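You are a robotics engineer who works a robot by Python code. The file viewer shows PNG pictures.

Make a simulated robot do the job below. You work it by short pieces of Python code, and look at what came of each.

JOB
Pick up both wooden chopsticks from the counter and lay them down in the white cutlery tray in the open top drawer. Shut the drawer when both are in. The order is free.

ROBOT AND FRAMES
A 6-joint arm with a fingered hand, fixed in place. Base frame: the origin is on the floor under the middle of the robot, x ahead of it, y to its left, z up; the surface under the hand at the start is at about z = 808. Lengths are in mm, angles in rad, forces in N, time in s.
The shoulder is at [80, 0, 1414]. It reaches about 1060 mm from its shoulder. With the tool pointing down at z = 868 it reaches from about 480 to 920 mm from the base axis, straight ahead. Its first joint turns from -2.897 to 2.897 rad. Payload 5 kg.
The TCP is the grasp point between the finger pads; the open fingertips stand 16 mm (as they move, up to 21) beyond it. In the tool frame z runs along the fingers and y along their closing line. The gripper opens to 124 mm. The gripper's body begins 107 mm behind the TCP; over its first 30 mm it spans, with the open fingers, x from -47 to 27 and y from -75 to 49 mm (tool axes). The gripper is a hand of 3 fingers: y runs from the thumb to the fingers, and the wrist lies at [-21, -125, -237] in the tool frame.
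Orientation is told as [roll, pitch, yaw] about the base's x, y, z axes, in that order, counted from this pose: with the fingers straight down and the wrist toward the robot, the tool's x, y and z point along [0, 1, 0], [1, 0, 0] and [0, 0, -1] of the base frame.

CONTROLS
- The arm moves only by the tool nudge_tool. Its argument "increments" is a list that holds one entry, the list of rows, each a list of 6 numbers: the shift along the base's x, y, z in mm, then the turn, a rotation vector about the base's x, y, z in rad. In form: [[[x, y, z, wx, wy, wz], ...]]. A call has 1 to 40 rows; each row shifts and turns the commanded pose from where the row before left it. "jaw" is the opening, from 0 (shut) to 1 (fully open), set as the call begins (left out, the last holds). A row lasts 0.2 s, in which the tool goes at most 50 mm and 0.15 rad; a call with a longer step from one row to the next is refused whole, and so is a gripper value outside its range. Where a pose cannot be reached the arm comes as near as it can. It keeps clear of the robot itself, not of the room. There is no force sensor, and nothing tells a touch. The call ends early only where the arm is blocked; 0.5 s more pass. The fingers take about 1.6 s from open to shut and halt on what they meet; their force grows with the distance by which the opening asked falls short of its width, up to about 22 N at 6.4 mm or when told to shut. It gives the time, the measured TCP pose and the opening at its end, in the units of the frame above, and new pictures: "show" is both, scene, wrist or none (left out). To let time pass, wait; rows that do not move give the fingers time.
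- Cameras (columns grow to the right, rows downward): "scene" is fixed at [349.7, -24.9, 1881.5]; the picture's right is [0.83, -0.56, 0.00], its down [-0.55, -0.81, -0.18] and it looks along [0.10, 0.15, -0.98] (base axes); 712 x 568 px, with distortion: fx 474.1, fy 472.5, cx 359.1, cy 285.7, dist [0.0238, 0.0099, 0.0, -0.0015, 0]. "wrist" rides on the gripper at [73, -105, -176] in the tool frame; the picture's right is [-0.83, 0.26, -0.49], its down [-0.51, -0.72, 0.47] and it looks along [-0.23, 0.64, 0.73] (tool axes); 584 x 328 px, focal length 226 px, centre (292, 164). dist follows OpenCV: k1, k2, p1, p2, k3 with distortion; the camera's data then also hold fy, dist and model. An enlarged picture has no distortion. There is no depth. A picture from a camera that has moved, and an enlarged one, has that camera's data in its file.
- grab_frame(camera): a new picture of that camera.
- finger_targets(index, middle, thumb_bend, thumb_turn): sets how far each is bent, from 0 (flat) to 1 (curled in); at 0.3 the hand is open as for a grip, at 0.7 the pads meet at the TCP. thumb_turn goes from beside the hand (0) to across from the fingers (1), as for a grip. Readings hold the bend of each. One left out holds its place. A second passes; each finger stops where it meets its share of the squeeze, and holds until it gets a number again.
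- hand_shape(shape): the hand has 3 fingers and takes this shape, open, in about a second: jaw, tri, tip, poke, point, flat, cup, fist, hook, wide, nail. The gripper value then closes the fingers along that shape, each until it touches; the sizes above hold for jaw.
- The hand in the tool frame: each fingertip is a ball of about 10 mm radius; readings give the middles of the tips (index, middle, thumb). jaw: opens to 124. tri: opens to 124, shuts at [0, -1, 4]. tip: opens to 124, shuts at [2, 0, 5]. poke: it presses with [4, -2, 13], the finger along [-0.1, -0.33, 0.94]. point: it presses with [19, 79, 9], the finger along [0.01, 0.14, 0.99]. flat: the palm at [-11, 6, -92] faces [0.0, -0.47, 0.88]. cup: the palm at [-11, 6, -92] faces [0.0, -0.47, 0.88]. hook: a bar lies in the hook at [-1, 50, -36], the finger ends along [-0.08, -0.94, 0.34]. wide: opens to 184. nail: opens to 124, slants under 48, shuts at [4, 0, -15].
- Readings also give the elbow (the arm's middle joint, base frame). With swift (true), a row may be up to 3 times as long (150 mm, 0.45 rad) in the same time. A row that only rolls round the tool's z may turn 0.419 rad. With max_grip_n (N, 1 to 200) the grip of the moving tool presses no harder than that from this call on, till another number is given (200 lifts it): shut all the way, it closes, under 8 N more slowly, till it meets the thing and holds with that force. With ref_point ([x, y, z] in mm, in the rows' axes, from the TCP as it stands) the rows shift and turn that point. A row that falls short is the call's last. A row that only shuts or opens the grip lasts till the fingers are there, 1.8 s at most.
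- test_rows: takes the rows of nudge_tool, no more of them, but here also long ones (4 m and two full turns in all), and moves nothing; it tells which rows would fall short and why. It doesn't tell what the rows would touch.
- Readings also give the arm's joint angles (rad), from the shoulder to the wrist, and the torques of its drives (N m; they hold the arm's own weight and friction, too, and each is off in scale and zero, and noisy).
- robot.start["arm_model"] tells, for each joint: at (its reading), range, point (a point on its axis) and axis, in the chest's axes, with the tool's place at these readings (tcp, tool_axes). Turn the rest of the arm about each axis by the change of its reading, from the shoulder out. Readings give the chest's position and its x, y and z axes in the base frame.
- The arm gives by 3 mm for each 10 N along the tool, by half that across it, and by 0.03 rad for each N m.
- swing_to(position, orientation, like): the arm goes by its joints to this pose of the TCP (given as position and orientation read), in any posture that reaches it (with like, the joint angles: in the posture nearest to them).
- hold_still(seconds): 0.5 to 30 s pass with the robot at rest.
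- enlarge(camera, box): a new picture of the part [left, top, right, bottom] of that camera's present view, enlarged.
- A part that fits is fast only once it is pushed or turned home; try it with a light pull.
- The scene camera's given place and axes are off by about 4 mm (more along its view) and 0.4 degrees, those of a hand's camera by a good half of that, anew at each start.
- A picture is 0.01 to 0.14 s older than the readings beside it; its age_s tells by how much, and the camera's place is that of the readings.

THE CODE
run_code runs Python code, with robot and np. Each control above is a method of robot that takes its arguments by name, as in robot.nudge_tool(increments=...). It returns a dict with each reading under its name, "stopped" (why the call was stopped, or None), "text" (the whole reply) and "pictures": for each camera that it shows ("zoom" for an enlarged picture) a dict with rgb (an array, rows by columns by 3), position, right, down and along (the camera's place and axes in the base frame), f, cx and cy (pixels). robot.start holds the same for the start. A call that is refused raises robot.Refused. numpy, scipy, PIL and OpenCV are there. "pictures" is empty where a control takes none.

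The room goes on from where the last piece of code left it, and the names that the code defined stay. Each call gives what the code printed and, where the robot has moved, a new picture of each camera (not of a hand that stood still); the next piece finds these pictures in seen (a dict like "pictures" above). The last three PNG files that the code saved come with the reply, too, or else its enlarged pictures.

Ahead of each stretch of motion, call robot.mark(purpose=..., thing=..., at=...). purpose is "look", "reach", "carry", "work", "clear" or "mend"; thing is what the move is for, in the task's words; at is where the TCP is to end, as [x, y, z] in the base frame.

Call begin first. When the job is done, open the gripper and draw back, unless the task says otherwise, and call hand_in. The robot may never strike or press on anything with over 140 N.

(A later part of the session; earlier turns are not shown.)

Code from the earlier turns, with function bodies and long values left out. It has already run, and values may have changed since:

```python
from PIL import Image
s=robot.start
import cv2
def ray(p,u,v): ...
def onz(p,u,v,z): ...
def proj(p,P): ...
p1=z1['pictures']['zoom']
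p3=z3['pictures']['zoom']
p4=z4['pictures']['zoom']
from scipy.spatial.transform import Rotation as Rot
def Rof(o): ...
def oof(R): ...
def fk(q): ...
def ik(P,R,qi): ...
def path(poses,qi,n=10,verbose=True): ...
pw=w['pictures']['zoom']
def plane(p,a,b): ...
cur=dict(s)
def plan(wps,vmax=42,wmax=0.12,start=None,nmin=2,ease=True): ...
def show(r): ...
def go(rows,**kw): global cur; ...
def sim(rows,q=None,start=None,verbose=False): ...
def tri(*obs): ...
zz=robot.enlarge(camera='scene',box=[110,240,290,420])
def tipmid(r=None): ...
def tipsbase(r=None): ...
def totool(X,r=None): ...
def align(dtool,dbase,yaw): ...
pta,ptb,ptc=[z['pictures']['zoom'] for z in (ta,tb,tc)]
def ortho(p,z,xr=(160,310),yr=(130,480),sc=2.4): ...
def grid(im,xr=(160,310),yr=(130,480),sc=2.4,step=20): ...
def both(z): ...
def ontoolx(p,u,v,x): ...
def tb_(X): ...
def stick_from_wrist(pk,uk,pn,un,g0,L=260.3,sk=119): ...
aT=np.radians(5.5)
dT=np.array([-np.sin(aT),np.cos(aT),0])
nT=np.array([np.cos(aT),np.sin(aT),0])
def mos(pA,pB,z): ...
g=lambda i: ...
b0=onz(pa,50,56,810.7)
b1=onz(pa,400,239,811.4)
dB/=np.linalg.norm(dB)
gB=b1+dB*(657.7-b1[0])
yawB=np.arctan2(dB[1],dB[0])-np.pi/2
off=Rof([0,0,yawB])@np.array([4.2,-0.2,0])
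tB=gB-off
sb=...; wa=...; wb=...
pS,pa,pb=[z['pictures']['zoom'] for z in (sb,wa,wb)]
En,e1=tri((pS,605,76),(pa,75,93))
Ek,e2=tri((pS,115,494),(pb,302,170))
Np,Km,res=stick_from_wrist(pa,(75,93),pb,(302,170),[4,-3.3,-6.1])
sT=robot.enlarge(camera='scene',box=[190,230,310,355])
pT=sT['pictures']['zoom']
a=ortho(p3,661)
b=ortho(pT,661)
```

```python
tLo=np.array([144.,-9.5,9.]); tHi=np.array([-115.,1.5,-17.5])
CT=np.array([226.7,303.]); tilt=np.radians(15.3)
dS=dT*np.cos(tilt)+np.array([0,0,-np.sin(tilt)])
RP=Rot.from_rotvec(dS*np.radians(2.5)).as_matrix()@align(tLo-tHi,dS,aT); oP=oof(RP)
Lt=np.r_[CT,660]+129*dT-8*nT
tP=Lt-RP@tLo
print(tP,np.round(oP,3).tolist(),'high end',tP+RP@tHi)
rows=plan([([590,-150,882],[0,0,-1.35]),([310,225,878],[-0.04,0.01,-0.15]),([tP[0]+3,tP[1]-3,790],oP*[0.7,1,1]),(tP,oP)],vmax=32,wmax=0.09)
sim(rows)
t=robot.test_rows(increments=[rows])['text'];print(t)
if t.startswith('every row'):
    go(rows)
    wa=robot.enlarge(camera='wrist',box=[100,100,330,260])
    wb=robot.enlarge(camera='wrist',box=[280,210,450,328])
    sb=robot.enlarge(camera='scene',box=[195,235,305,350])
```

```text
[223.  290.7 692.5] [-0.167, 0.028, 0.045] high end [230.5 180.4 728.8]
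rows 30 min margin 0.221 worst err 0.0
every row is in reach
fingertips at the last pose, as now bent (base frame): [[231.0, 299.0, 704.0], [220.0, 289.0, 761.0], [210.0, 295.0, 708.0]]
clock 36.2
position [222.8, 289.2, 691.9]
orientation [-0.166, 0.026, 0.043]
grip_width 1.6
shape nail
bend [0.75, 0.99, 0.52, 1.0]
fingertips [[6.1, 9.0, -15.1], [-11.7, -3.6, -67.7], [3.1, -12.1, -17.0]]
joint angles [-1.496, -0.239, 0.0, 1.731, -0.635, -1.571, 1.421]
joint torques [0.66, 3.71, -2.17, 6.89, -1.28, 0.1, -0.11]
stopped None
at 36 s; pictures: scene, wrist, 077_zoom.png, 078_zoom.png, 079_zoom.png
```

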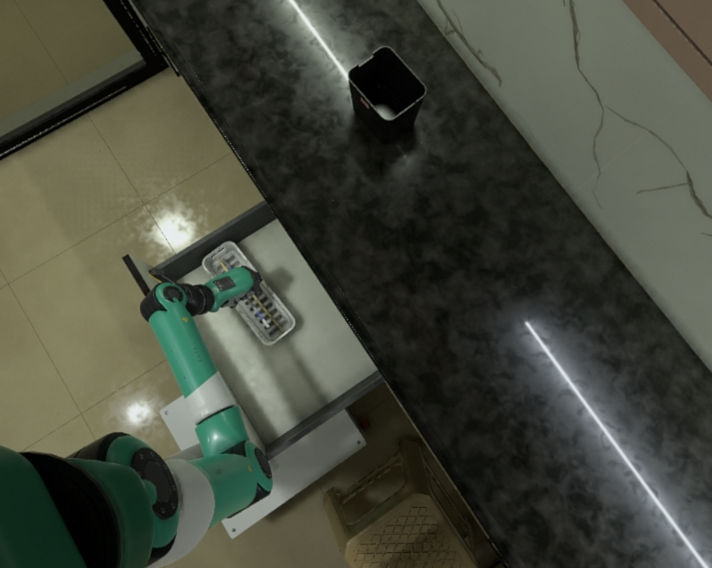

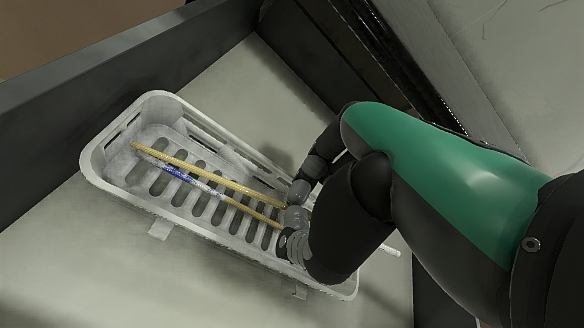

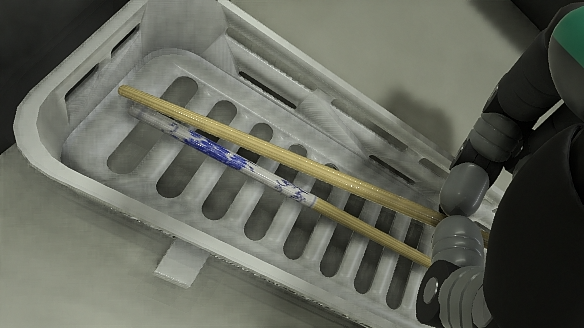

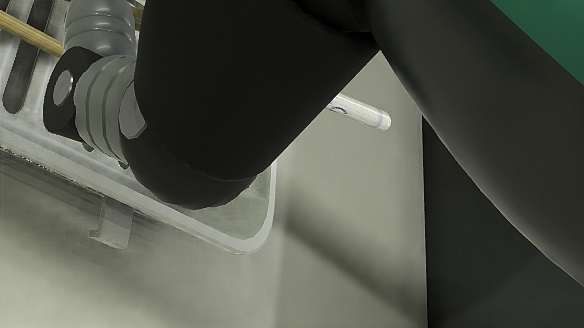

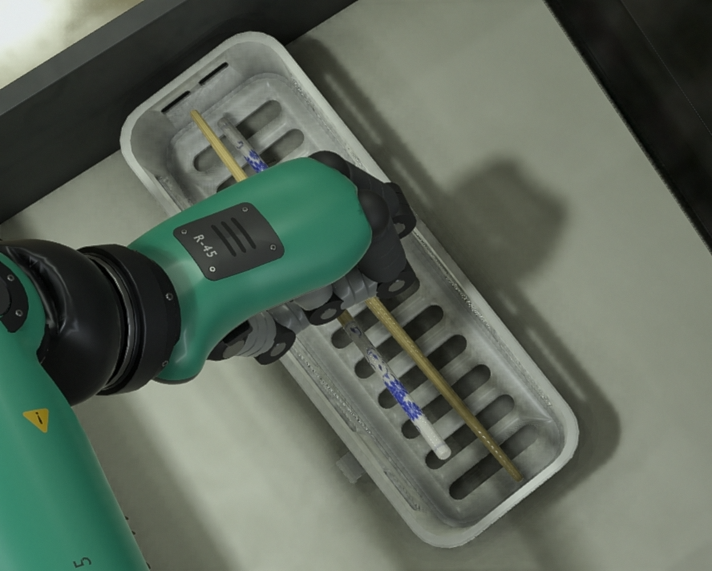

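```python
pS,pa,pb=[z['pictures']['zoom'] for z in (sb,wa,wb)]
Np,Km,res=stick_from_wrist(pa,(120,90),pb,(388,122),[4,-3.3,-6.1]); print(Np,Km,totool(Np),totool(Km),res)
def tray(X): 
    d=np.array(X)-np.r_[CT,0]; return np.array([d@dT,d@nT,X[2]])
print('along,across,z',tray(Np),tray(Km))
print('scene',tray(onz(pS,194,111,Np[2])),tray(onz(pS,445,456,Km[2])),'slot centres in scene',tray(onz(pS,237,135,621)),tray(onz(pS,494,462,621)))
print('A in wrist',tray(onz(pa,131,108,625)),tray(onz(pa,428,262,624)), 'slot1 ends',tray(onz(pa,112,170,621)),tray(onz(pa,191,79,621)))
```

```text
[208.5 432.8 645.1] [225.7 189.9 737.6] [149.8  -6.9  22.5] [-105.5   -2.5  -28.6] [ 0.3  1.1 -0.1 -0.6]
along,across,z [130.9  -5.7 645.1] [-112.4  -11.8  737.6]
scene [140.8  -5.3 645.1] [-112.6   -6.7  737.6] slot centres in scene [124.   3. 621.] [-108.9    1.7  621. ]
A in wrist [126.4  -1.5 625. ] [-46.6   4.4 624. ] slot1 ends [116.6 -28.2 621. ] [115.6  29.  621. ]
at 36 s; pictures: none, as the robot has not moved
```

```python
pSc=dict(pS); pSc['position']=np.array(pS['position'])-7.0*dT-2.0*nT
Lo,e1=tri((pSc,194,111),(pa,120,90)); Hi,e2=tri((pSc,446,458),(pb,388,122))
print(tray(Lo),e1,tray(Hi),e2,np.linalg.norm(Lo-Hi),totool(Lo),totool(Hi))
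a,b=totool(Lo),totool(Hi); print('at x=4',b+(a-b)*(4-b[0])/(a[0]-b[0]))
print('check A thick',tray(tri((pSc,223,120),(pa,131,108))[0]))
wb2=robot.enlarge(camera='wrist',box=[340,215,450,295]); wa2=robot.enlarge(camera='wrist',box=[120,100,330,240])
```

```text
[131.   -7.2 649.6] [1.0, 1.0] [-119.7   -9.   733.5] [0.3, 0.3] 264.39403536005614 [149.1  -8.6  18.1] [-111.8    0.8  -23.5]
at x=4 [ 4.  -3.4 -5. ]
check A thick [127.4  -0.  622.6]
at 36 s; pictures: 081_zoom.png, 082_zoom.png
```

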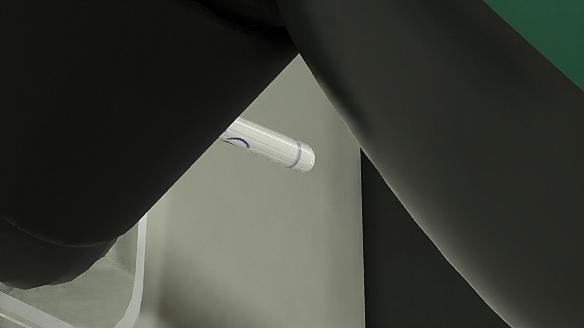

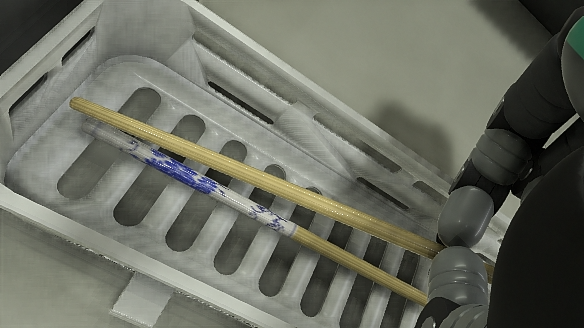

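```python
tLo=np.array([148.,-8.5,18.5]); tHi=np.array([-109.5,0.3,-24.])
tilt=np.radians(14.6); dS=dT*np.cos(tilt)+np.array([0,0,-np.sin(tilt)])
RP=Rot.from_rotvec(dS*np.radians(2.5)).as_matrix()@align(tLo-tHi,dS,aT); oP=oof(RP)
Lt=np.r_[CT,623.5]+128.5*dT-9*nT
tP=Lt-RP@tLo
print(tP,np.round(oP,3).tolist(),'high end',tray(tP+RP@tHi))
if tP[2]>653.5:
    rows=plan([(tP,oP)],vmax=9,wmax=0.02)
    go(rows)
    print(tray(tb_(tLo)),tray(tb_(tHi)))
    wa=robot.enlarge(camera='wrist',box=[100,90,330,260])
```

```text
[222.6 285.1 655.3] [-0.093, 0.032, 0.053] high end [-124.2   -9.   689.3]
clock 37.7
position [223.1, 286.1, 653.8]
orientation [-0.1, 0.029, 0.053]
grip_width 1.6
shape nail
bend [0.75, 0.99, 0.52, 1.0]
fingertips [[6.1, 9.0, -15.1], [-11.7, -3.6, -67.7], [3.1, -12.1, -17.0]]
joint angles [-1.478, -0.267, 0.0, 1.653, -0.63, -1.415, 1.503]
joint torques [0.58, 3.05, -1.72, 6.92, -1.32, 0.1, -0.09]
stopped None
[129.2  -8.4 620.9] [-123.    -8.5  688.6]
at 38 s; pictures: scene, wrist, 084_zoom.png
```

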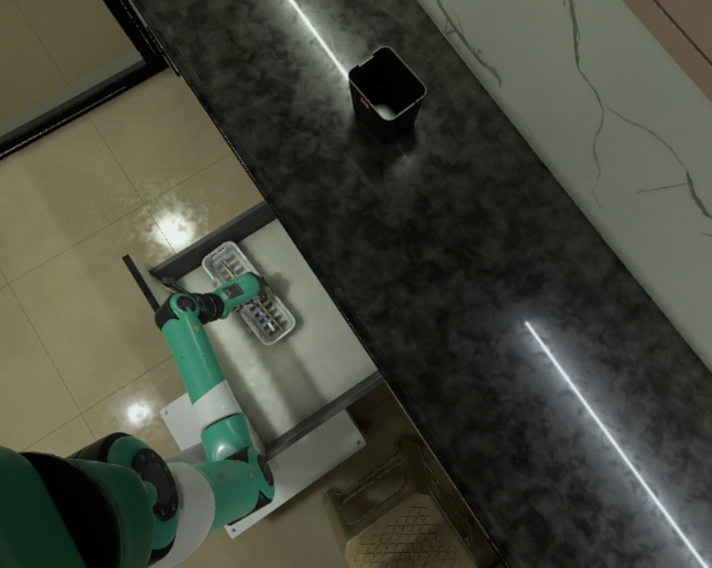

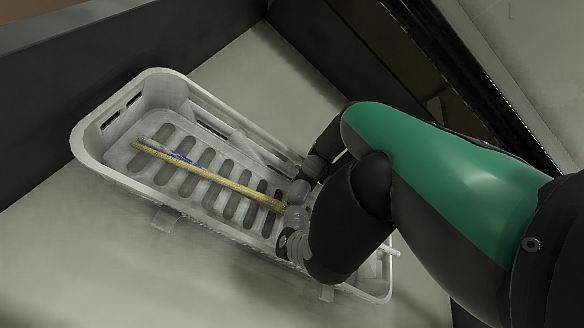

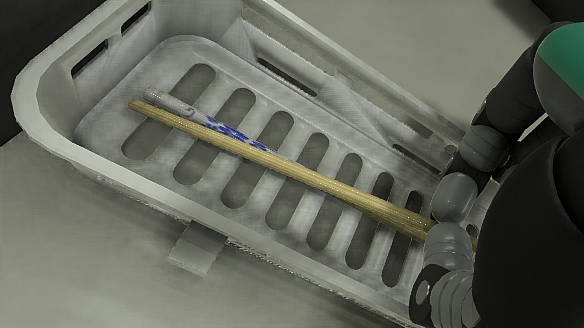

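```python
robot.mark(purpose='clear',thing='second wooden chopstick',at=[223.,286.,656.])
go([[0,0,0.7,0,0,0],[0,0,0.7,0,0,0],[0,0,0.6,0,0,0],[0,0,0,0,0,0],[0,0,0,0,0,0]],jaw=0.13)
wa=robot.enlarge(camera='wrist',box=[70,70,430,328])
sb=robot.enlarge(camera='scene',box=[195,235,305,350])
```

```text
clock 39.7
position [223.5, 284.8, 657.3]
orientation [-0.099, 0.03, 0.054]
grip_width 15.9
shape nail
bend [0.73, 0.93, 0.5, 1.0]
fingertips [[5.3, 18.4, -13.8], [-11.4, -4.0, -57.1], [1.0, -18.6, -17.1]]
joint angles [-1.482, -0.271, 0.0, 1.663, -0.63, -1.421, 1.501]
joint torques [-0.13, 3.01, -1.65, 6.53, -1.28, 0.03, -0.21]
stopped None
at 40 s; pictures: scene, wrist, 087_zoom.png, 088_zoom.png
```

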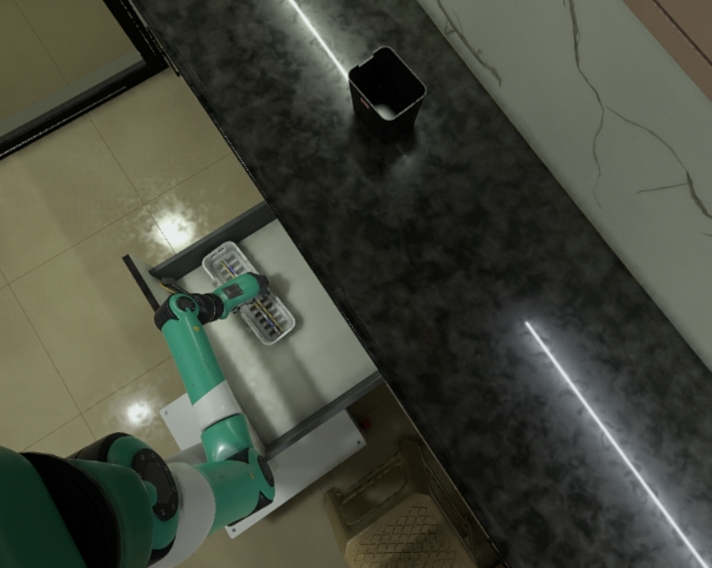

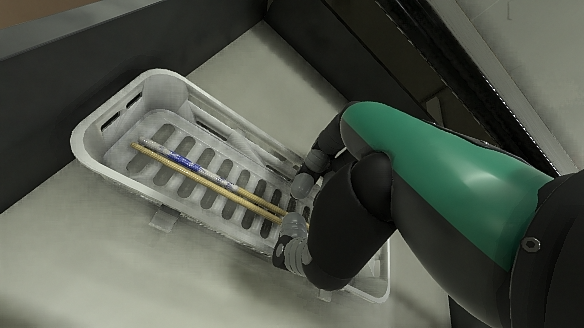

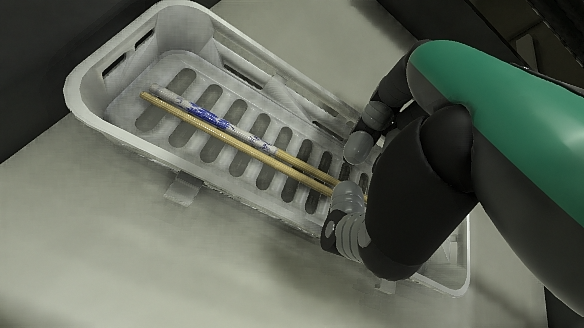

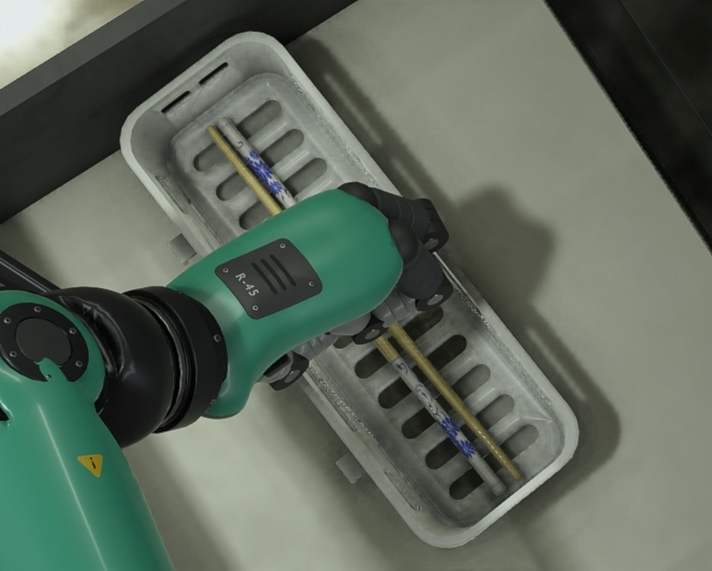

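```python
def onx(p,u,v,x):
    o,d=ray(p,u,v); return o+d*(x-o[0])/d[0]
pzz=zz['pictures']['zoom']
for z in (785,775):
    print(z,'far corner',onz(pzz,130,45,z),onz(pzz,111,57,z),'near',onz(p4,463,520,z),onz(p4,445,532,z))
print('floor corner far',onz(pzz,253,146,618),'side top',[onz(pzz,193,98,z) for z in (700,720)])
for z in (740,715,690): print('handle',z,onz(pzz,276,353,z),onz(p4,272,262,z))
# hover1 wrist camera
ph=dict(position=ptc['position'],right=ptc['right'],down=ptc['down'],along=ptc['along'],f=226.2,cx=292.,cy=164.)
pw0=s['pictures']['wrist']
for x in (400,415,430):
    print(x,'hover: gap bottom',onx(ph,70,160,x),'gap top',onx(ph,0,55,x),'door edge',onx(ptc,166,42,x),onx(ptc,160,205,x))
    print(x,'start:',onx(pw,132,203,x),onx(pw,92,146,x),onx(pw,300,272,x),onx(pw,378,248,x))
print('counter edge from hover', onz(ptc,200,0,808), onz(ptc,530,203,808),'lower',onz(ptc,105,0,778),onz(ptc,505,235,778))
```

```text
785 far corner [ 55.1 513.2 785. ] [ 38.7 513.1 785. ] near [  51.5 -104.5  785. ] [  36.3 -104.2  785. ]
775 far corner [ 52.4 518.1 775. ] [ 35.9 518.  775. ] near [  48.8 -105.3  775. ] [  33.5 -104.9  775. ]
floor corner far [ 54.  458.2 618. ] side top [array([ 52.8, 488. , 700. ]), array([ 57.8, 479.3, 720. ])]
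handle 740 [ 17.7 263.9 740. ] [ 16.7 136.5 740. ]
handle 715 [ 10.4 270.2 715. ] [  9.4 140.1 715. ]
handle 690 [  3.1 276.6 690. ] [  2.1 143.6 690. ]
400 hover: gap bottom [400.  967.8 120.4] gap top [400.  964.8 528.8] door edge [400.  512.  770.3] [400.  511.3 638.9]
400 start: [400.  979.7 174.3] [400.  979.3 576.2] [400.  529.5 176.9] [400.  531.7 726. ]
415 hover: gap bottom [ 415.  1002.5   72.2] gap top [415.  999.3 502.9] door edge [415.  521.6 757.8] [415.  520.9 619.2]
415 start: [ 415.  1010.1   51.8] [ 415.  1009.6  499.9] [415.  508.   54.7] [415.  510.4 667.1]
430 hover: gap bottom [ 430.  1037.1   23.9] gap top [ 430.  1033.7  477.1] door edge [430.  531.2 745.2] [430.  530.4 599.4]
430 start: [ 430.  1040.5  -70.8] [ 430.  1040.   423.7] [430.  486.5 -67.6] [430.  489.2 608.1]
counter edge from hover [395.8 492.  808. ] [386.9 298.7 808. ] lower [395.9 545.3 778. ] [391.2 299.1 778. ]
at 40 s; pictures: none, as the robot has not moved
```

```python
for pit,yy in ((-0.6,325),(-0.45,325)):
    rows=plan([([220,288,735],[-0.06,0,0.04]),([150,305,818],[0,pit*0.35,0]),([10,320,815],[0,pit*0.85,0]),([-30,yy,755],[0,pit,0]),([-30,yy,670],[0,pit,0])],vmax=38,wmax=0.11)
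    q=sim(rows,verbose=(pit==-0.6))
    push=[[45,0,0,0,0,0]]*9+[[15,0,0,0,0,0]]
    q=sim(push,q=q,start=([-30,yy,670],[0,pit,0]),verbose=(pit==-0.6))
    print(robot.test_rows(increments=[rows+push])['text'])
```

```text
[223.5 284.8 664.6] [-0.1, 0.03, 0.05] [-1.48, -0.28, 0.0, 1.69, -0.63, -1.44, 1.49] 0.0
[223.1 285.2 681.9] [-0.09, 0.03, 0.05] [-1.49, -0.29, 0.0, 1.75, -0.63, -1.47, 1.47] 0.0
[222.  286.3 708.1] [-0.07, 0.02, 0.05] [-1.5, -0.31, 0.0, 1.83, -0.63, -1.52, 1.46] 0.0
[219.2 288.5 740.5] [-0.06, -0.0, 0.04] [-1.52, -0.32, 0.0, 1.92, -0.65, -1.59, 1.45] 0.0
[203.8 293.2 775.5] [-0.03, -0.06, 0.03] [-1.62, -0.32, 0.0, 2.0, -0.71, -1.7, 1.5] 0.0
[177.1 299.7 806. ] [-0.01, -0.14, 0.01] [-1.78, -0.3, 0.0, 2.03, -0.79, -1.84, 1.59] 0.0
[148.3 305.3 818. ] [0.0, -0.21, -0.0] [-1.93, -0.26, 0.0, 1.99, -0.87, -1.95, 1.67] 0.0
[115.  309.6 817.8] [0.0, -0.29, -0.0] [-2.05, -0.21, 0.0, 1.91, -0.92, -2.01, 1.76] 9.7
[ 75.9 313.6 817.3] [0.0, -0.37, -0.0] [-2.14, -0.18, 0.0, 1.82, -0.96, -2.01, 1.83] 36.2
[ 37.9 317.1 816.3] [0.0, -0.45, -0.0] [-2.22, -0.12, 0.0, 1.71, -0.99, -2.01, 1.89] 60.7
[  8.1 320.2 814.7] [0.0, -0.51, -0.0] [-2.27, -0.07, 0.0, 1.61, -1.01, -2.01, 1.93] 78.6
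[-17.4 323.4 790.9] [-0.0, -0.57, 0.0] [-2.33, 0.03, 0.0, 1.39, -0.99, -2.01, 2.05] 83.6
[-30.  325.  754.1] [0.0, -0.6, 0.0] [-2.37, 0.21, 0.0, 0.98, -0.9, -2.01, 2.27] 69.4
[-30.  325.  720.6] [0.0, -0.6, 0.0] [-2.41, 0.45, 0.0, 0.48, -0.77, -2.01, 2.52] 38.8
[-30.  325.  694.5] [0.0, -0.6, 0.0] [-2.42, 0.37, 0.0, 0.61, -0.77, -2.01, 2.49] 17.4
[-30.  325.  677.2] [0.0, -0.6, 0.0] [-2.42, 0.34, 0.0, 0.65, -0.76, -2.01, 2.49] 2.7
[-30. 325. 670.] [0.0, -0.6, 0.0] [-2.42, 0.36, 0.0, 0.61, -0.75, -1.99, 2.51] 0.0
rows 17 min margin 0.000 worst err 83.6
[ 15. 325. 670.] [0.0, -0.6, 0.0] [-2.36, 0.23, 0.0, 0.81, -0.83, -2.0, 2.41] 0.0
[ 60. 325. 670.] [0.0, -0.6, 0.0] [-2.28, 0.13, 0.0, 0.94, -0.9, -1.97, 2.33] 0.0
[105. 325. 670.] [0.0, -0.6, 0.0] [-2.18, 0.06, 0.0, 1.04, -0.97, -1.91, 2.26] 0.0
[150. 325. 670.] [0.0, -0.6, 0.0] [-2.08, -0.01, 0.0, 1.11, -1.04, -1.84, 2.2] 0.0
[195. 325. 670.] [0.0, -0.6, 0.0] [-1.96, -0.06, 0.0, 1.16, -1.1, -1.75, 2.14] 0.0
[240. 325. 670.] [0.0, -0.6, 0.0] [-1.82, -0.09, 0.0, 1.2, -1.17, -1.64, 2.09] 0.0
[285. 325. 670.] [0.0, -0.6, 0.0] [-1.68, -0.11, 0.0, 1.22, -1.23, -1.52, 2.04] 0.0
[330. 325. 670.] [0.0, -0.6, 0.0] [-1.53, -0.11, 0.0, 1.22, -1.29, -1.39, 2.0] 0.0
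[375. 325. 670.] [0.0, -0.6, 0.0] [-1.39, -0.1, 0.0, 1.21, -1.35, -1.27, 1.97] 0.0
[390. 325. 670.] [0.0, -0.6, 0.0] [-1.34, -0.09, 0.0, 1.2, -1.37, -1.23, 1.96] 0.0
rows 10 min margin 0.010 worst err 0.0
would fall short: row 8, 9, 10, 11, 12 (row 8: joint 5 at its end (1 is at the shoulder); short by 9.0 mm and 0.017 rad; another posture of the arm reaches the last pose)
fingertips at the last pose, as now bent (base frame): [[396.0, 331.0, 691.0], [353.0, 314.0, 714.0], [364.0, 328.0, 673.0]]
rows 17 min margin 0.000 worst err 69.6
rows 10 min margin 0.038 worst err 0.0
would fall short: row 9, 10, 11, 12 (row 9: joint 5 at its end (1 is at the shoulder); short by 40.0 mm and 0.07 rad; another posture of the arm reaches the last pose)
fingertips at the last pose, as now bent (base frame): [[399.0, 331.0, 690.0], [361.0, 314.0, 719.0], [364.0, 328.0, 677.0]]
at 40 s; pictures: scene, wrist
```

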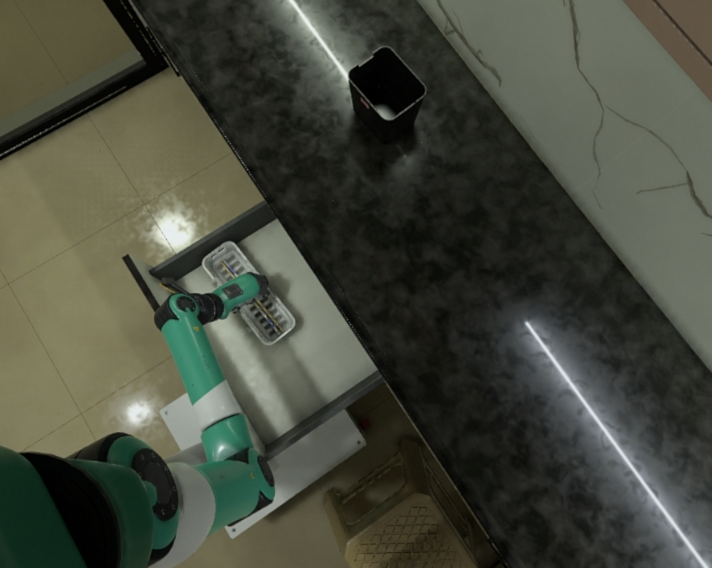

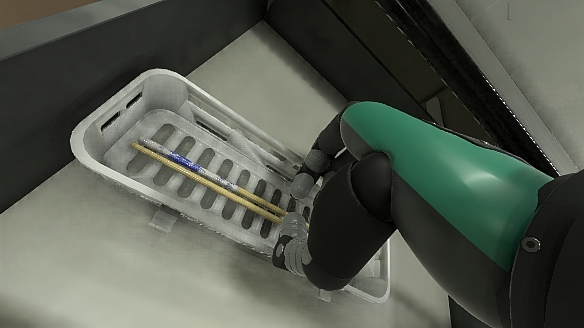

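```python
qs=np.array([-2.3,0.1,0,1.4,-0.8,-1.8,2.0])
for o in ([0,0,0],[0,-0.3,0],[0,-0.5,0],[0.25,-0.3,0],[0.25,-0.5,0],[0,-0.3,0.4],[0,-0.5,0.4],[0.2,-0.5,0.3],[0.3,-0.4,0.3]):
    out=[]
    for P in ([-30,325,812],[-30,325,750],[-30,325,680],[100,325,680],[390,325,680]):
        q,e=ik(np.array(P,float),Rof(o),qs); out.append('%.2f/%.2f(%.0f)'%(q[5],q[3],e))
    print(o,out)
```

```text
[0, 0, 0] ['-2.01/1.89(39)', '-2.01/1.72(4)', '-1.86/1.50(0)', '-1.68/1.65(0)', '-1.17/1.58(0)']
[0, -0.3, 0] ['-2.01/1.69(71)', '-2.01/1.46(38)', '-1.98/1.21(0)', '-1.82/1.43(0)', '-1.13/1.48(0)']
[0, -0.5, 0] ['-2.01/1.52(90)', '-2.01/1.21(58)', '-2.01/0.88(6)', '-1.90/1.21(0)', '-1.18/1.34(0)']
[0.25, -0.3, 0] ['-2.01/1.75(36)', '-2.01/1.54(8)', '-1.90/1.28(0)', '-1.69/1.49(0)', '-0.83/1.54(0)']
[0.25, -0.5, 0] ['-2.01/1.59(56)', '-2.01/1.34(30)', '-1.97/1.02(0)', '-1.80/1.29(0)', '-0.91/1.40(0)']
[0, -0.3, 0.4] ['-2.01/1.81(5)', '-1.92/1.63(0)', '-1.79/1.40(0)', '-1.55/1.58(0)', '-0.66/1.59(0)']
[0, -0.5, 0.4] ['-2.01/1.67(19)', '-1.99/1.46(0)', '-1.87/1.18(0)', '-1.66/1.41(0)', '-0.64/1.48(0)']
[0.2, -0.5, 0.3] ['-2.01/1.69(9)', '-1.96/1.48(0)', '-1.85/1.20(0)', '-1.62/1.42(0)', '-0.50/1.47(0)']
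[0.3, -0.4, 0.3] ['-1.96/1.79(0)', '-1.87/1.59(0)', '-1.76/1.33(0)', '-1.49/1.52(0)', '-0.31/1.52(0)']
at 40 s; pictures: none, as the robot has not moved
```

```python
oPush=[0,-0.55,0.2]; pre=[-38,330,657]
rows=plan([([220,288,735],[-0.04,0,0.08]),([150,308,812],[0.06,-0.1,0.3]),([10,330,812],[0.15,-0.22,0.52]),([-38,332,752],[0.1,-0.38,0.45]),(pre,oPush)],vmax=38,wmax=0.11)
q=sim(rows,verbose=True)
push=[[45,0,0,0,0,0]]*9+[[20,0,0,0,0,0]]
q=sim(push,q=q,start=(pre,oPush))
t=robot.test_rows(increments=[rows+push])['text'];print(t)
if t.startswith('every row'):
    robot.mark(purpose='reach',thing='top drawer',at=[float(x) for x in pre])
    go(rows)
    cur=robot.hand_shape(shape='fist'); show(cur); print(tipsbase())
```

```text
[223.5 284.8 665.3] [-0.09, 0.03, 0.05] [-1.48, -0.28, 0.0, 1.7, -0.63, -1.44, 1.49] 0.0
[223.1 285.2 684.2] [-0.08, 0.02, 0.06] [-1.49, -0.3, 0.0, 1.76, -0.63, -1.47, 1.47] 0.0
[221.8 286.5 712.2] [-0.06, 0.01, 0.07] [-1.5, -0.32, 0.0, 1.85, -0.64, -1.5, 1.44] 0.0
[217.4 289.2 746.7] [-0.03, -0.01, 0.09] [-1.53, -0.35, 0.0, 1.96, -0.65, -1.54, 1.42] 0.0
[195.7 296.2 783.2] [0.01, -0.04, 0.17] [-1.63, -0.39, 0.0, 2.07, -0.68, -1.58, 1.42] 0.0
[163.6 304.8 808.8] [0.05, -0.08, 0.27] [-1.77, -0.41, 0.0, 2.14, -0.72, -1.61, 1.45] 0.0
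[131.1 311.9 812. ] [0.08, -0.12, 0.34] [-1.91, -0.42, 0.0, 2.13, -0.76, -1.61, 1.52] 0.0
[ 91.4 319.3 812. ] [0.11, -0.15, 0.42] [-2.07, -0.41, 0.0, 2.11, -0.8, -1.62, 1.6] 0.0
[ 50.  325.8 812. ] [0.14, -0.18, 0.49] [-2.22, -0.39, 0.0, 2.08, -0.84, -1.65, 1.67] 0.0
[ 14.2 329.7 812. ] [0.15, -0.22, 0.52] [-2.34, -0.34, 0.0, 2.02, -0.88, -1.71, 1.73] 0.0
[-16.8 331.2 794.8] [0.13, -0.28, 0.5] [-2.44, -0.25, 0.0, 1.88, -0.93, -1.8, 1.82] 0.0
[-37.5 332.  756.8] [0.1, -0.37, 0.46] [-2.51, -0.14, 0.0, 1.64, -0.97, -1.86, 1.96] 0.0
[-38.  331.9 726.9] [0.08, -0.43, 0.4] [-2.52, -0.07, 0.0, 1.45, -0.97, -1.89, 2.06] 0.0
[-38.  331.5 697.4] [0.05, -0.49, 0.33] [-2.52, 0.03, 0.0, 1.22, -0.94, -1.91, 2.17] 0.0
[-38.  330.9 676. ] [0.02, -0.52, 0.27] [-2.5, 0.13, 0.0, 1.02, -0.9, -1.92, 2.27] 0.0
[-38.  330.3 662.5] [0.01, -0.54, 0.22] [-2.49, 0.2, 0.0, 0.87, -0.86, -1.92, 2.35] 0.0
[-38. 330. 657.] [-0.0, -0.55, 0.2] [-2.48, 0.24, 0.0, 0.79, -0.84, -1.91, 2.38] 0.0
rows 17 min margin 0.084 worst err 0.0
rows 10 min margin 0.118 worst err 0.0
every row is in reach
fingertips at the last pose, as now bent (base frame): [[393.0, 337.0, 678.0], [356.0, 312.0, 703.0], [361.0, 328.0, 661.0]]
clock 43.6
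position [-39.0, 330.3, 655.8]
orientation [-0.001, -0.546, 0.2]
grip_width 15.9
shape nail
bend [0.73, 0.93, 0.5, 1.0]
fingertips [[5.3, 18.4, -13.8], [-11.4, -4.0, -57.1], [1.0, -18.6, -17.1]]
joint angles [-2.482, 0.241, 0.0, 0.782, -0.84, -1.902, 2.388]
joint torques [0.24, 13.21, -1.93, 3.39, -1.36, -1.35, -0.1]
stopped None
clock 45.2
position [-39.3, 330.4, 655.9]
orientation [-0.003, -0.545, 0.202]
grip_width 0.1
shape fist
bend [0.97, 0.96, 0.87, 0.64]
fingertips [[9.7, -7.3, -65.3], [-14.4, -9.8, -63.5], [26.7, 24.0, -22.9]]
joint angles [-2.482, 0.239, 0.0, 0.785, -0.841, -1.902, 2.384]
joint torques [-0.2, 13.28, -1.55, 3.14, -1.39, -1.38, -0.09]
stopped None
[[-80.6 332.1 707.9]
 [-76.9 308.2 705.2]
 [-36.2 358.4 687.9]]
at 45 s; pictures: scene, wrist
```

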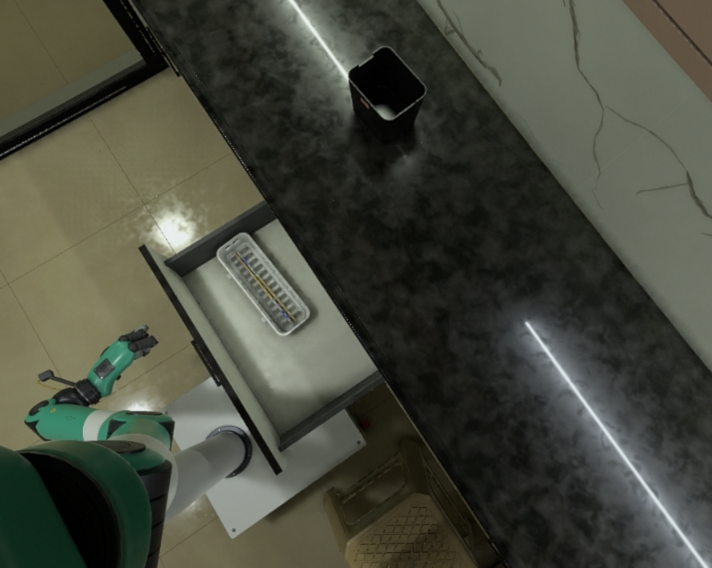

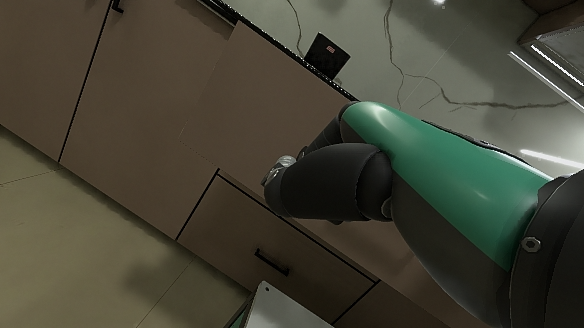

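```python
sa=robot.enlarge(camera='scene',box=[205,225,320,345])
sb=robot.enlarge(camera='scene',box=[90,230,290,490])
wa=robot.enlarge(camera='wrist',box=[150,0,400,240])
```

```text
at 45 s; pictures: 097_zoom.png, 098_zoom.png, 099_zoom.png
```

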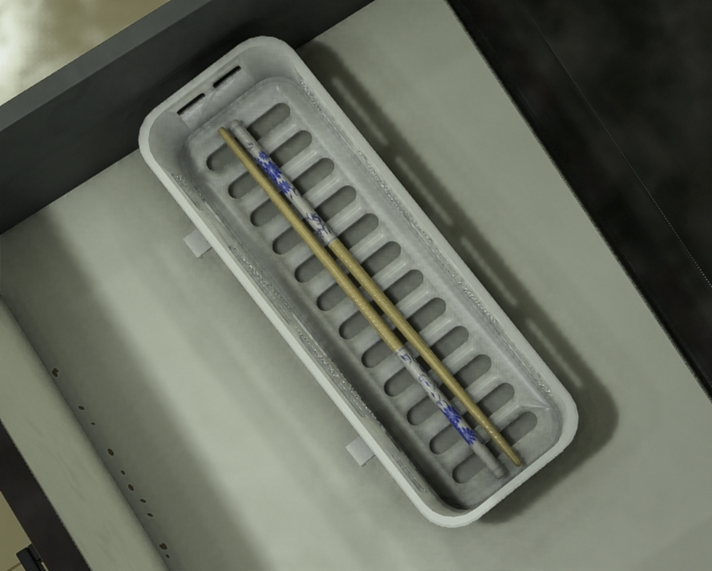

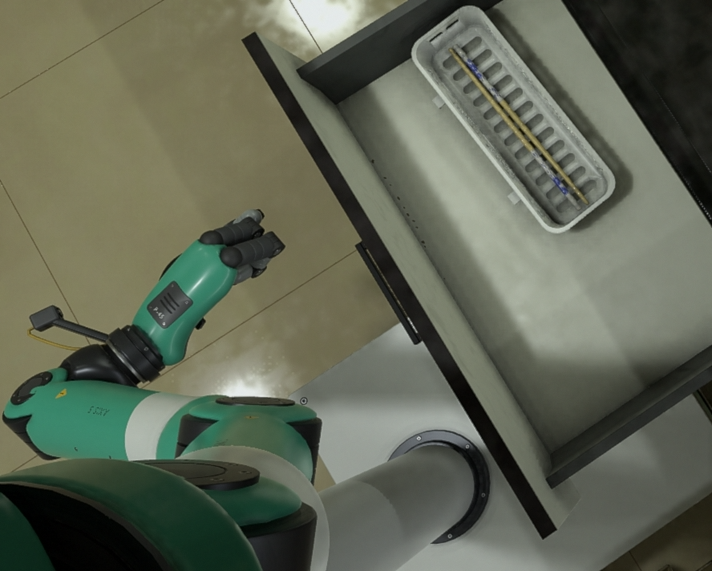

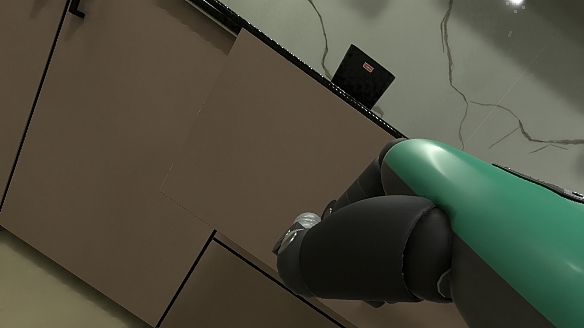

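```python
psb=sb['pictures']['zoom'];pa=wa['pictures']['zoom'];psa=sa['pictures']['zoom']
psbc=dict(psb); psbc['position']=np.array(psb['position'])-np.array([2,7,0])
print('front top corner',tri((psb,242,40),(pa,242,28)),tri((psbc,242,40),(pa,242,28)),onz(psb,242,40,777),onz(psb,543,539,777))
print('tab now',onz(psa,183,241,642),'before',onz(pT,183,249,642), onz(p3,186,246,642))
pw=seen['wrist']
print('door gap bottom',tri((pw,58,163),(ph,70,160),(pw0,92,241)))
print('door corner bottom',tri((pw,176,241),(pw0,204,288)))
for x in (405,412,420): print(x,onx(pw,58,163,x),onx(pw,176,241,x),onx(pw,218,169,x),onx(pw,379,280,x))
print('front bottom corner',onx(pa,160,190,75))
for z in (690,700,710): print('knuckles',z,onz(psbc,284,246,z),onz(psbc,264,234,z),onz(psbc,263,214,z), 'MCP',onz(psbc,240,260,z+50))
f1=robot.enlarge(camera='scene',box=[105,310,175,380])
```

```text
front top corner (array([ 80.7, 515.7, 773.6]), [2.9, 2.9]) (array([ 77.2, 511.7, 772.2]), [0.6, 0.6]) [ 80. 517. 777.] [  76.8 -104.7  777. ]
tab now [201.  387.5 642. ] before [157.8 387.4 642. ] [160.1 388.  642. ]
door gap bottom (array([ 415.3, 1005. ,   67.3]), [1.5, 1.3, 1.7])
door corner bottom (array([414.9, 521.6,  63.2]), [8.7, 8.7])
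405 [405.  993.2  78. ] [405.  510.7  79.1] [405.  514.6 406.6] [ 405.  -110.5  405.2]
412 [ 412.  1000.1   70.6] [412.  512.3  71.7] [412.  516.2 402.8] [ 412.  -115.8  401.4]
420 [ 420.  1008.    62.1] [420.  514.1  63.3] [420.  518.1 398.5] [ 420.  -121.7  397.1]
front bottom corner [ 75.  509.7 589.7]
knuckles 690 [-22.2 314.1 690. ] [-34.3 338.7 690. ] [-24.  359.3 690. ] MCP [-53.8 313.2 740. ]
knuckles 700 [-19.1 311.2 700. ] [-31.1 335.6 700. ] [-20.9 356.  700. ] MCP [-50.3 310.1 750. ]
knuckles 710 [-16.  308.3 710. ] [-27.9 332.5 710. ] [-17.8 352.7 710. ] MCP [-46.8 307.1 760. ]
at 45 s; pictures: 100_zoom.png
```

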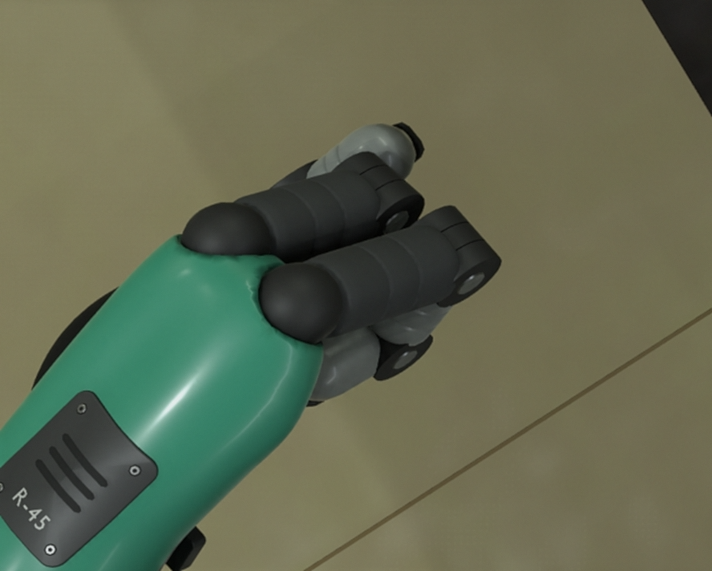

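```python
st=[14,28,28,16,10,10,16,22]+[26]*9+[20,14,8,4]
print(sum(st),cur['position'][0]+sum(st))
rows=[[d,0,0,0,0,0] for d in st]
t=robot.test_rows(increments=[rows])['text'];print(t)
if t.startswith('every row'):
    robot.mark(purpose='work',thing='top drawer',at=[397.,330.,656.])
    go(rows,max_grip_n=200)
    wa=robot.enlarge(camera='wrist',box=[100,0,400,240])
    sb=robot.enlarge(camera='scene',box=[230,170,420,420])
```

```text
424 384.7
every row is in reach
fingertips at the last pose, as now bent (base frame): [[344.0, 332.0, 709.0], [347.0, 309.0, 705.0], [388.0, 359.0, 689.0]]
clock 49.8
position [384.8, 331.1, 656.6]
orientation [-0.003, -0.545, 0.202]
grip_width 0.1
shape fist
bend [0.99, 1.0, 0.84, 0.83]
fingertips [[8.3, -5.4, -69.8], [-12.9, -8.0, -68.9], [27.3, 20.0, -23.1]]
joint angles [-1.264, -0.176, 0.0, 1.276, -1.417, -0.962, 1.892]
joint torques [0.52, 5.23, -2.05, 6.14, -1.36, -0.68, -0.03]
stopped None
at 50 s; pictures: scene, wrist, 103_zoom.png, 104_zoom.png
```

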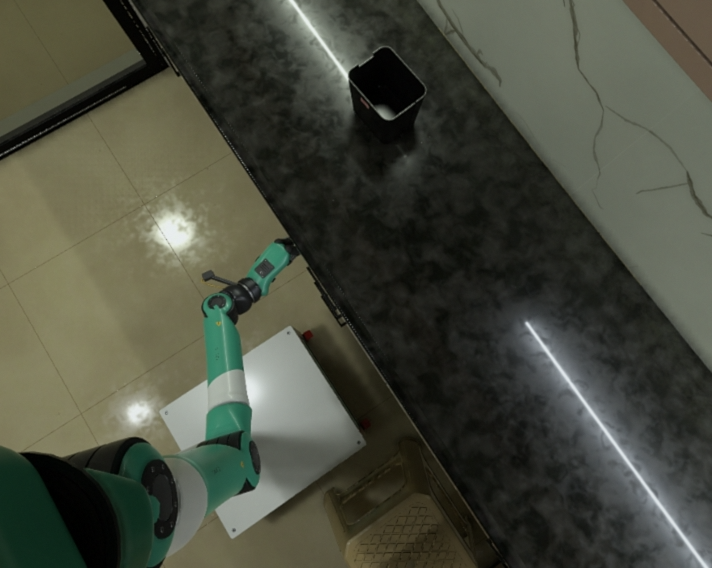

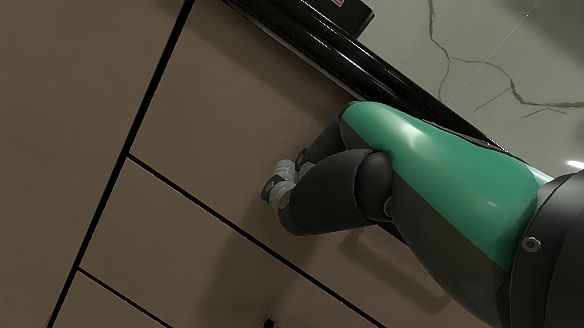

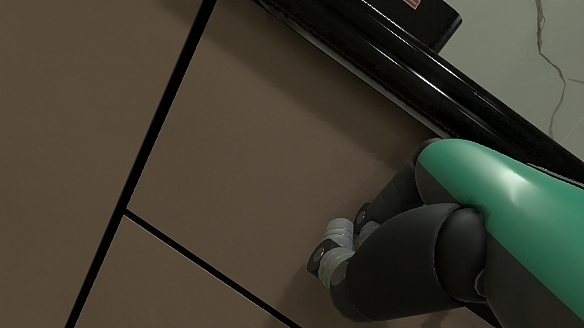

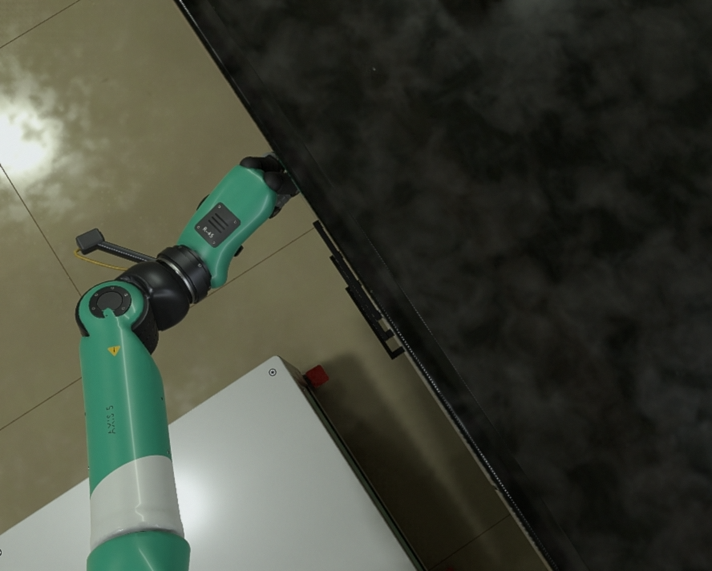

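```python
def edge_step():
    z=robot.enlarge(camera='wrist',box=[60,90,200,270]); p=z['pictures']['zoom']
    G=cv2.cvtColor(p['rgb'],cv2.COLOR_RGB2GRAY).astype(float); G=cv2.GaussianBlur(G,(0,0),0.7)
    pts=[]
    for v in range(4,324,4):
        u0=proj(p,[413,514,600])
        row=G[v]; d=np.where(row<18)[0]
        if len(d)==0: continue
        a=d[0]; b=a
        while b+1<len(row) and row[b+1]<18: b+=1
        if b-a>16 or b+8>=len(row): continue
        hi=row[b+5:b+8].mean(); lo=row[a:b+1].min(); th=(hi+lo)/2; k=b
        while row[k+1]<th and k<b+6: k+=1
        while row[k]>th: k-=1
        u=k+(th-row[k])/(row[k+1]-row[k]+1e-6)
        pts.append(onx(p,u,v,413))
    pts=np.array(pts); return p,pts
p,pts=edge_step()
print(np.round(pts[::3,1:],1).tolist())
z=robot.enlarge(camera='wrist',box=[100,130,160,180])
z=robot.enlarge(camera='wrist',box=[240,130,330,220])
```

```text
[[513.4, 664.7], [513.3, 657.0], [513.4, 649.0], [513.5, 640.8], [513.5, 632.6], [513.4, 624.2], [513.6, 615.5], [513.4, 606.9], [513.6, 597.8], [513.6, 588.6], [513.5, 576.2], [513.6, 566.4], [513.6, 556.6], [513.7, 546.5], [513.6, 536.2], [513.8, 525.5], [513.7, 514.8], [513.8, 503.7], [513.8, 492.3], [513.8, 480.7], [513.9, 468.8], [514.0, 456.5], [514.0, 444.0], [513.9, 431.3], [514.1, 418.0], [514.1, 404.5], [514.1, 390.6]]
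at 50 s; pictures: 106_zoom.png, 107_zoom.png, 108_zoom.png
```

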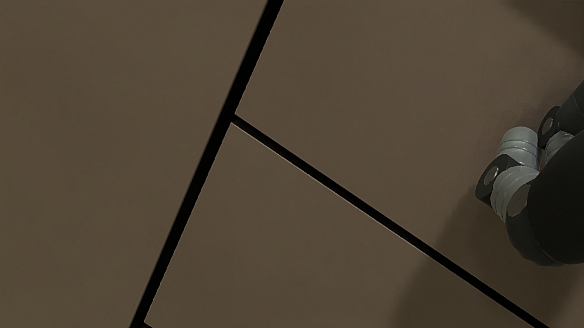

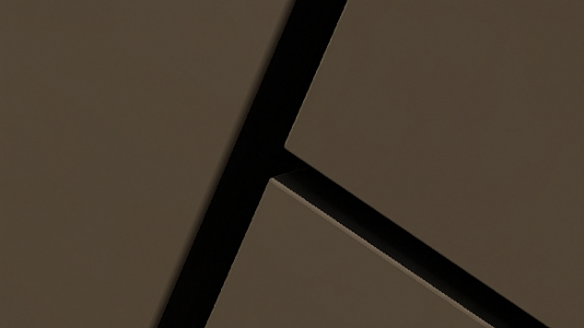

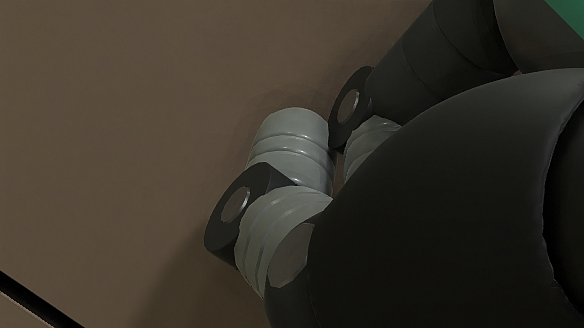

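```python
rows=plan([([320,331,660],[0,-0.53,0.2]),([205,335,730],[0,-0.3,0.15])],vmax=35,wmax=0.1)
sim(rows)
t=robot.test_rows(increments=[rows])['text'];print(t)
if t.startswith('every row'):
    robot.mark(purpose='clear',thing='top drawer',at=[205.,335.,730.])
    go(rows)
    cur=robot.hand_shape(shape='jaw'); show(cur)
    wa=robot.enlarge(camera='wrist',box=[60,0,400,240])
    sb=robot.enlarge(camera='scene',box=[230,170,420,420])
```

```text
rows 9 min margin 0.457 worst err 0.0
every row is in reach
fingertips at the last pose, as now bent (base frame): [[178.0, 338.0, 794.0], [178.0, 317.0, 793.0], [213.0, 363.0, 758.0]]
clock 52.0
position [204.2, 334.2, 730.0]
orientation [0.003, -0.306, 0.149]
grip_width 0.1
shape fist
bend [0.99, 1.0, 0.84, 0.83]
fingertips [[8.3, -5.4, -69.8], [-13.0, -9.6, -69.5], [27.3, 20.0, -23.1]]
joint angles [-1.78, -0.267, 0.0, 1.717, -0.949, -1.546, 1.709]
joint torques [-0.26, 3.99, -1.76, 6.26, -1.68, -0.18, -0.15]
stopped None
clock 52.9
position [204.3, 334.4, 729.8]
orientation [0.003, -0.306, 0.149]
grip_width 113.8
shape jaw
bend [0.31, 0.37, 0.33, 0.97]
fingertips [[8.5, 69.3, 4.7], [-15.1, 60.7, 6.1], [3.4, -67.9, 4.4]]
joint angles [-1.78, -0.265, 0.0, 1.716, -0.949, -1.546, 1.707]
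joint torques [-0.6, 2.94, -1.53, 6.49, -1.87, -0.16, -0.11]
stopped None
at 53 s; pictures: scene, wrist, 112_zoom.png, 113_zoom.png
```

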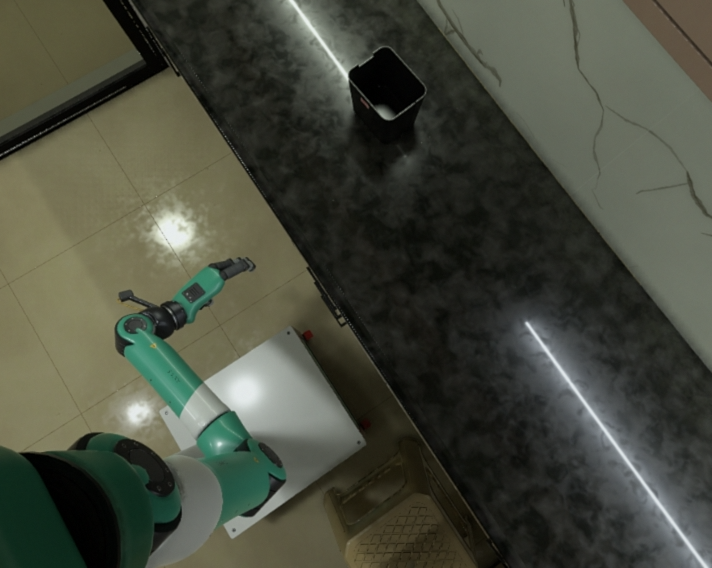

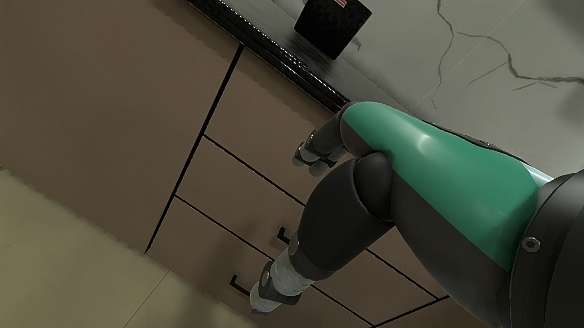

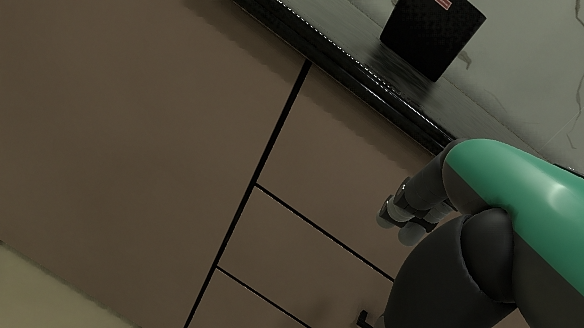

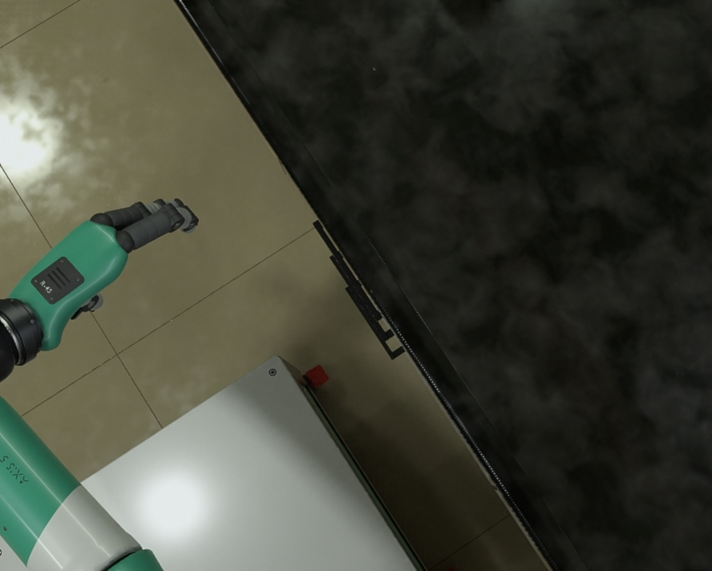

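Request:
hand_in()

```text
Handed in.
```

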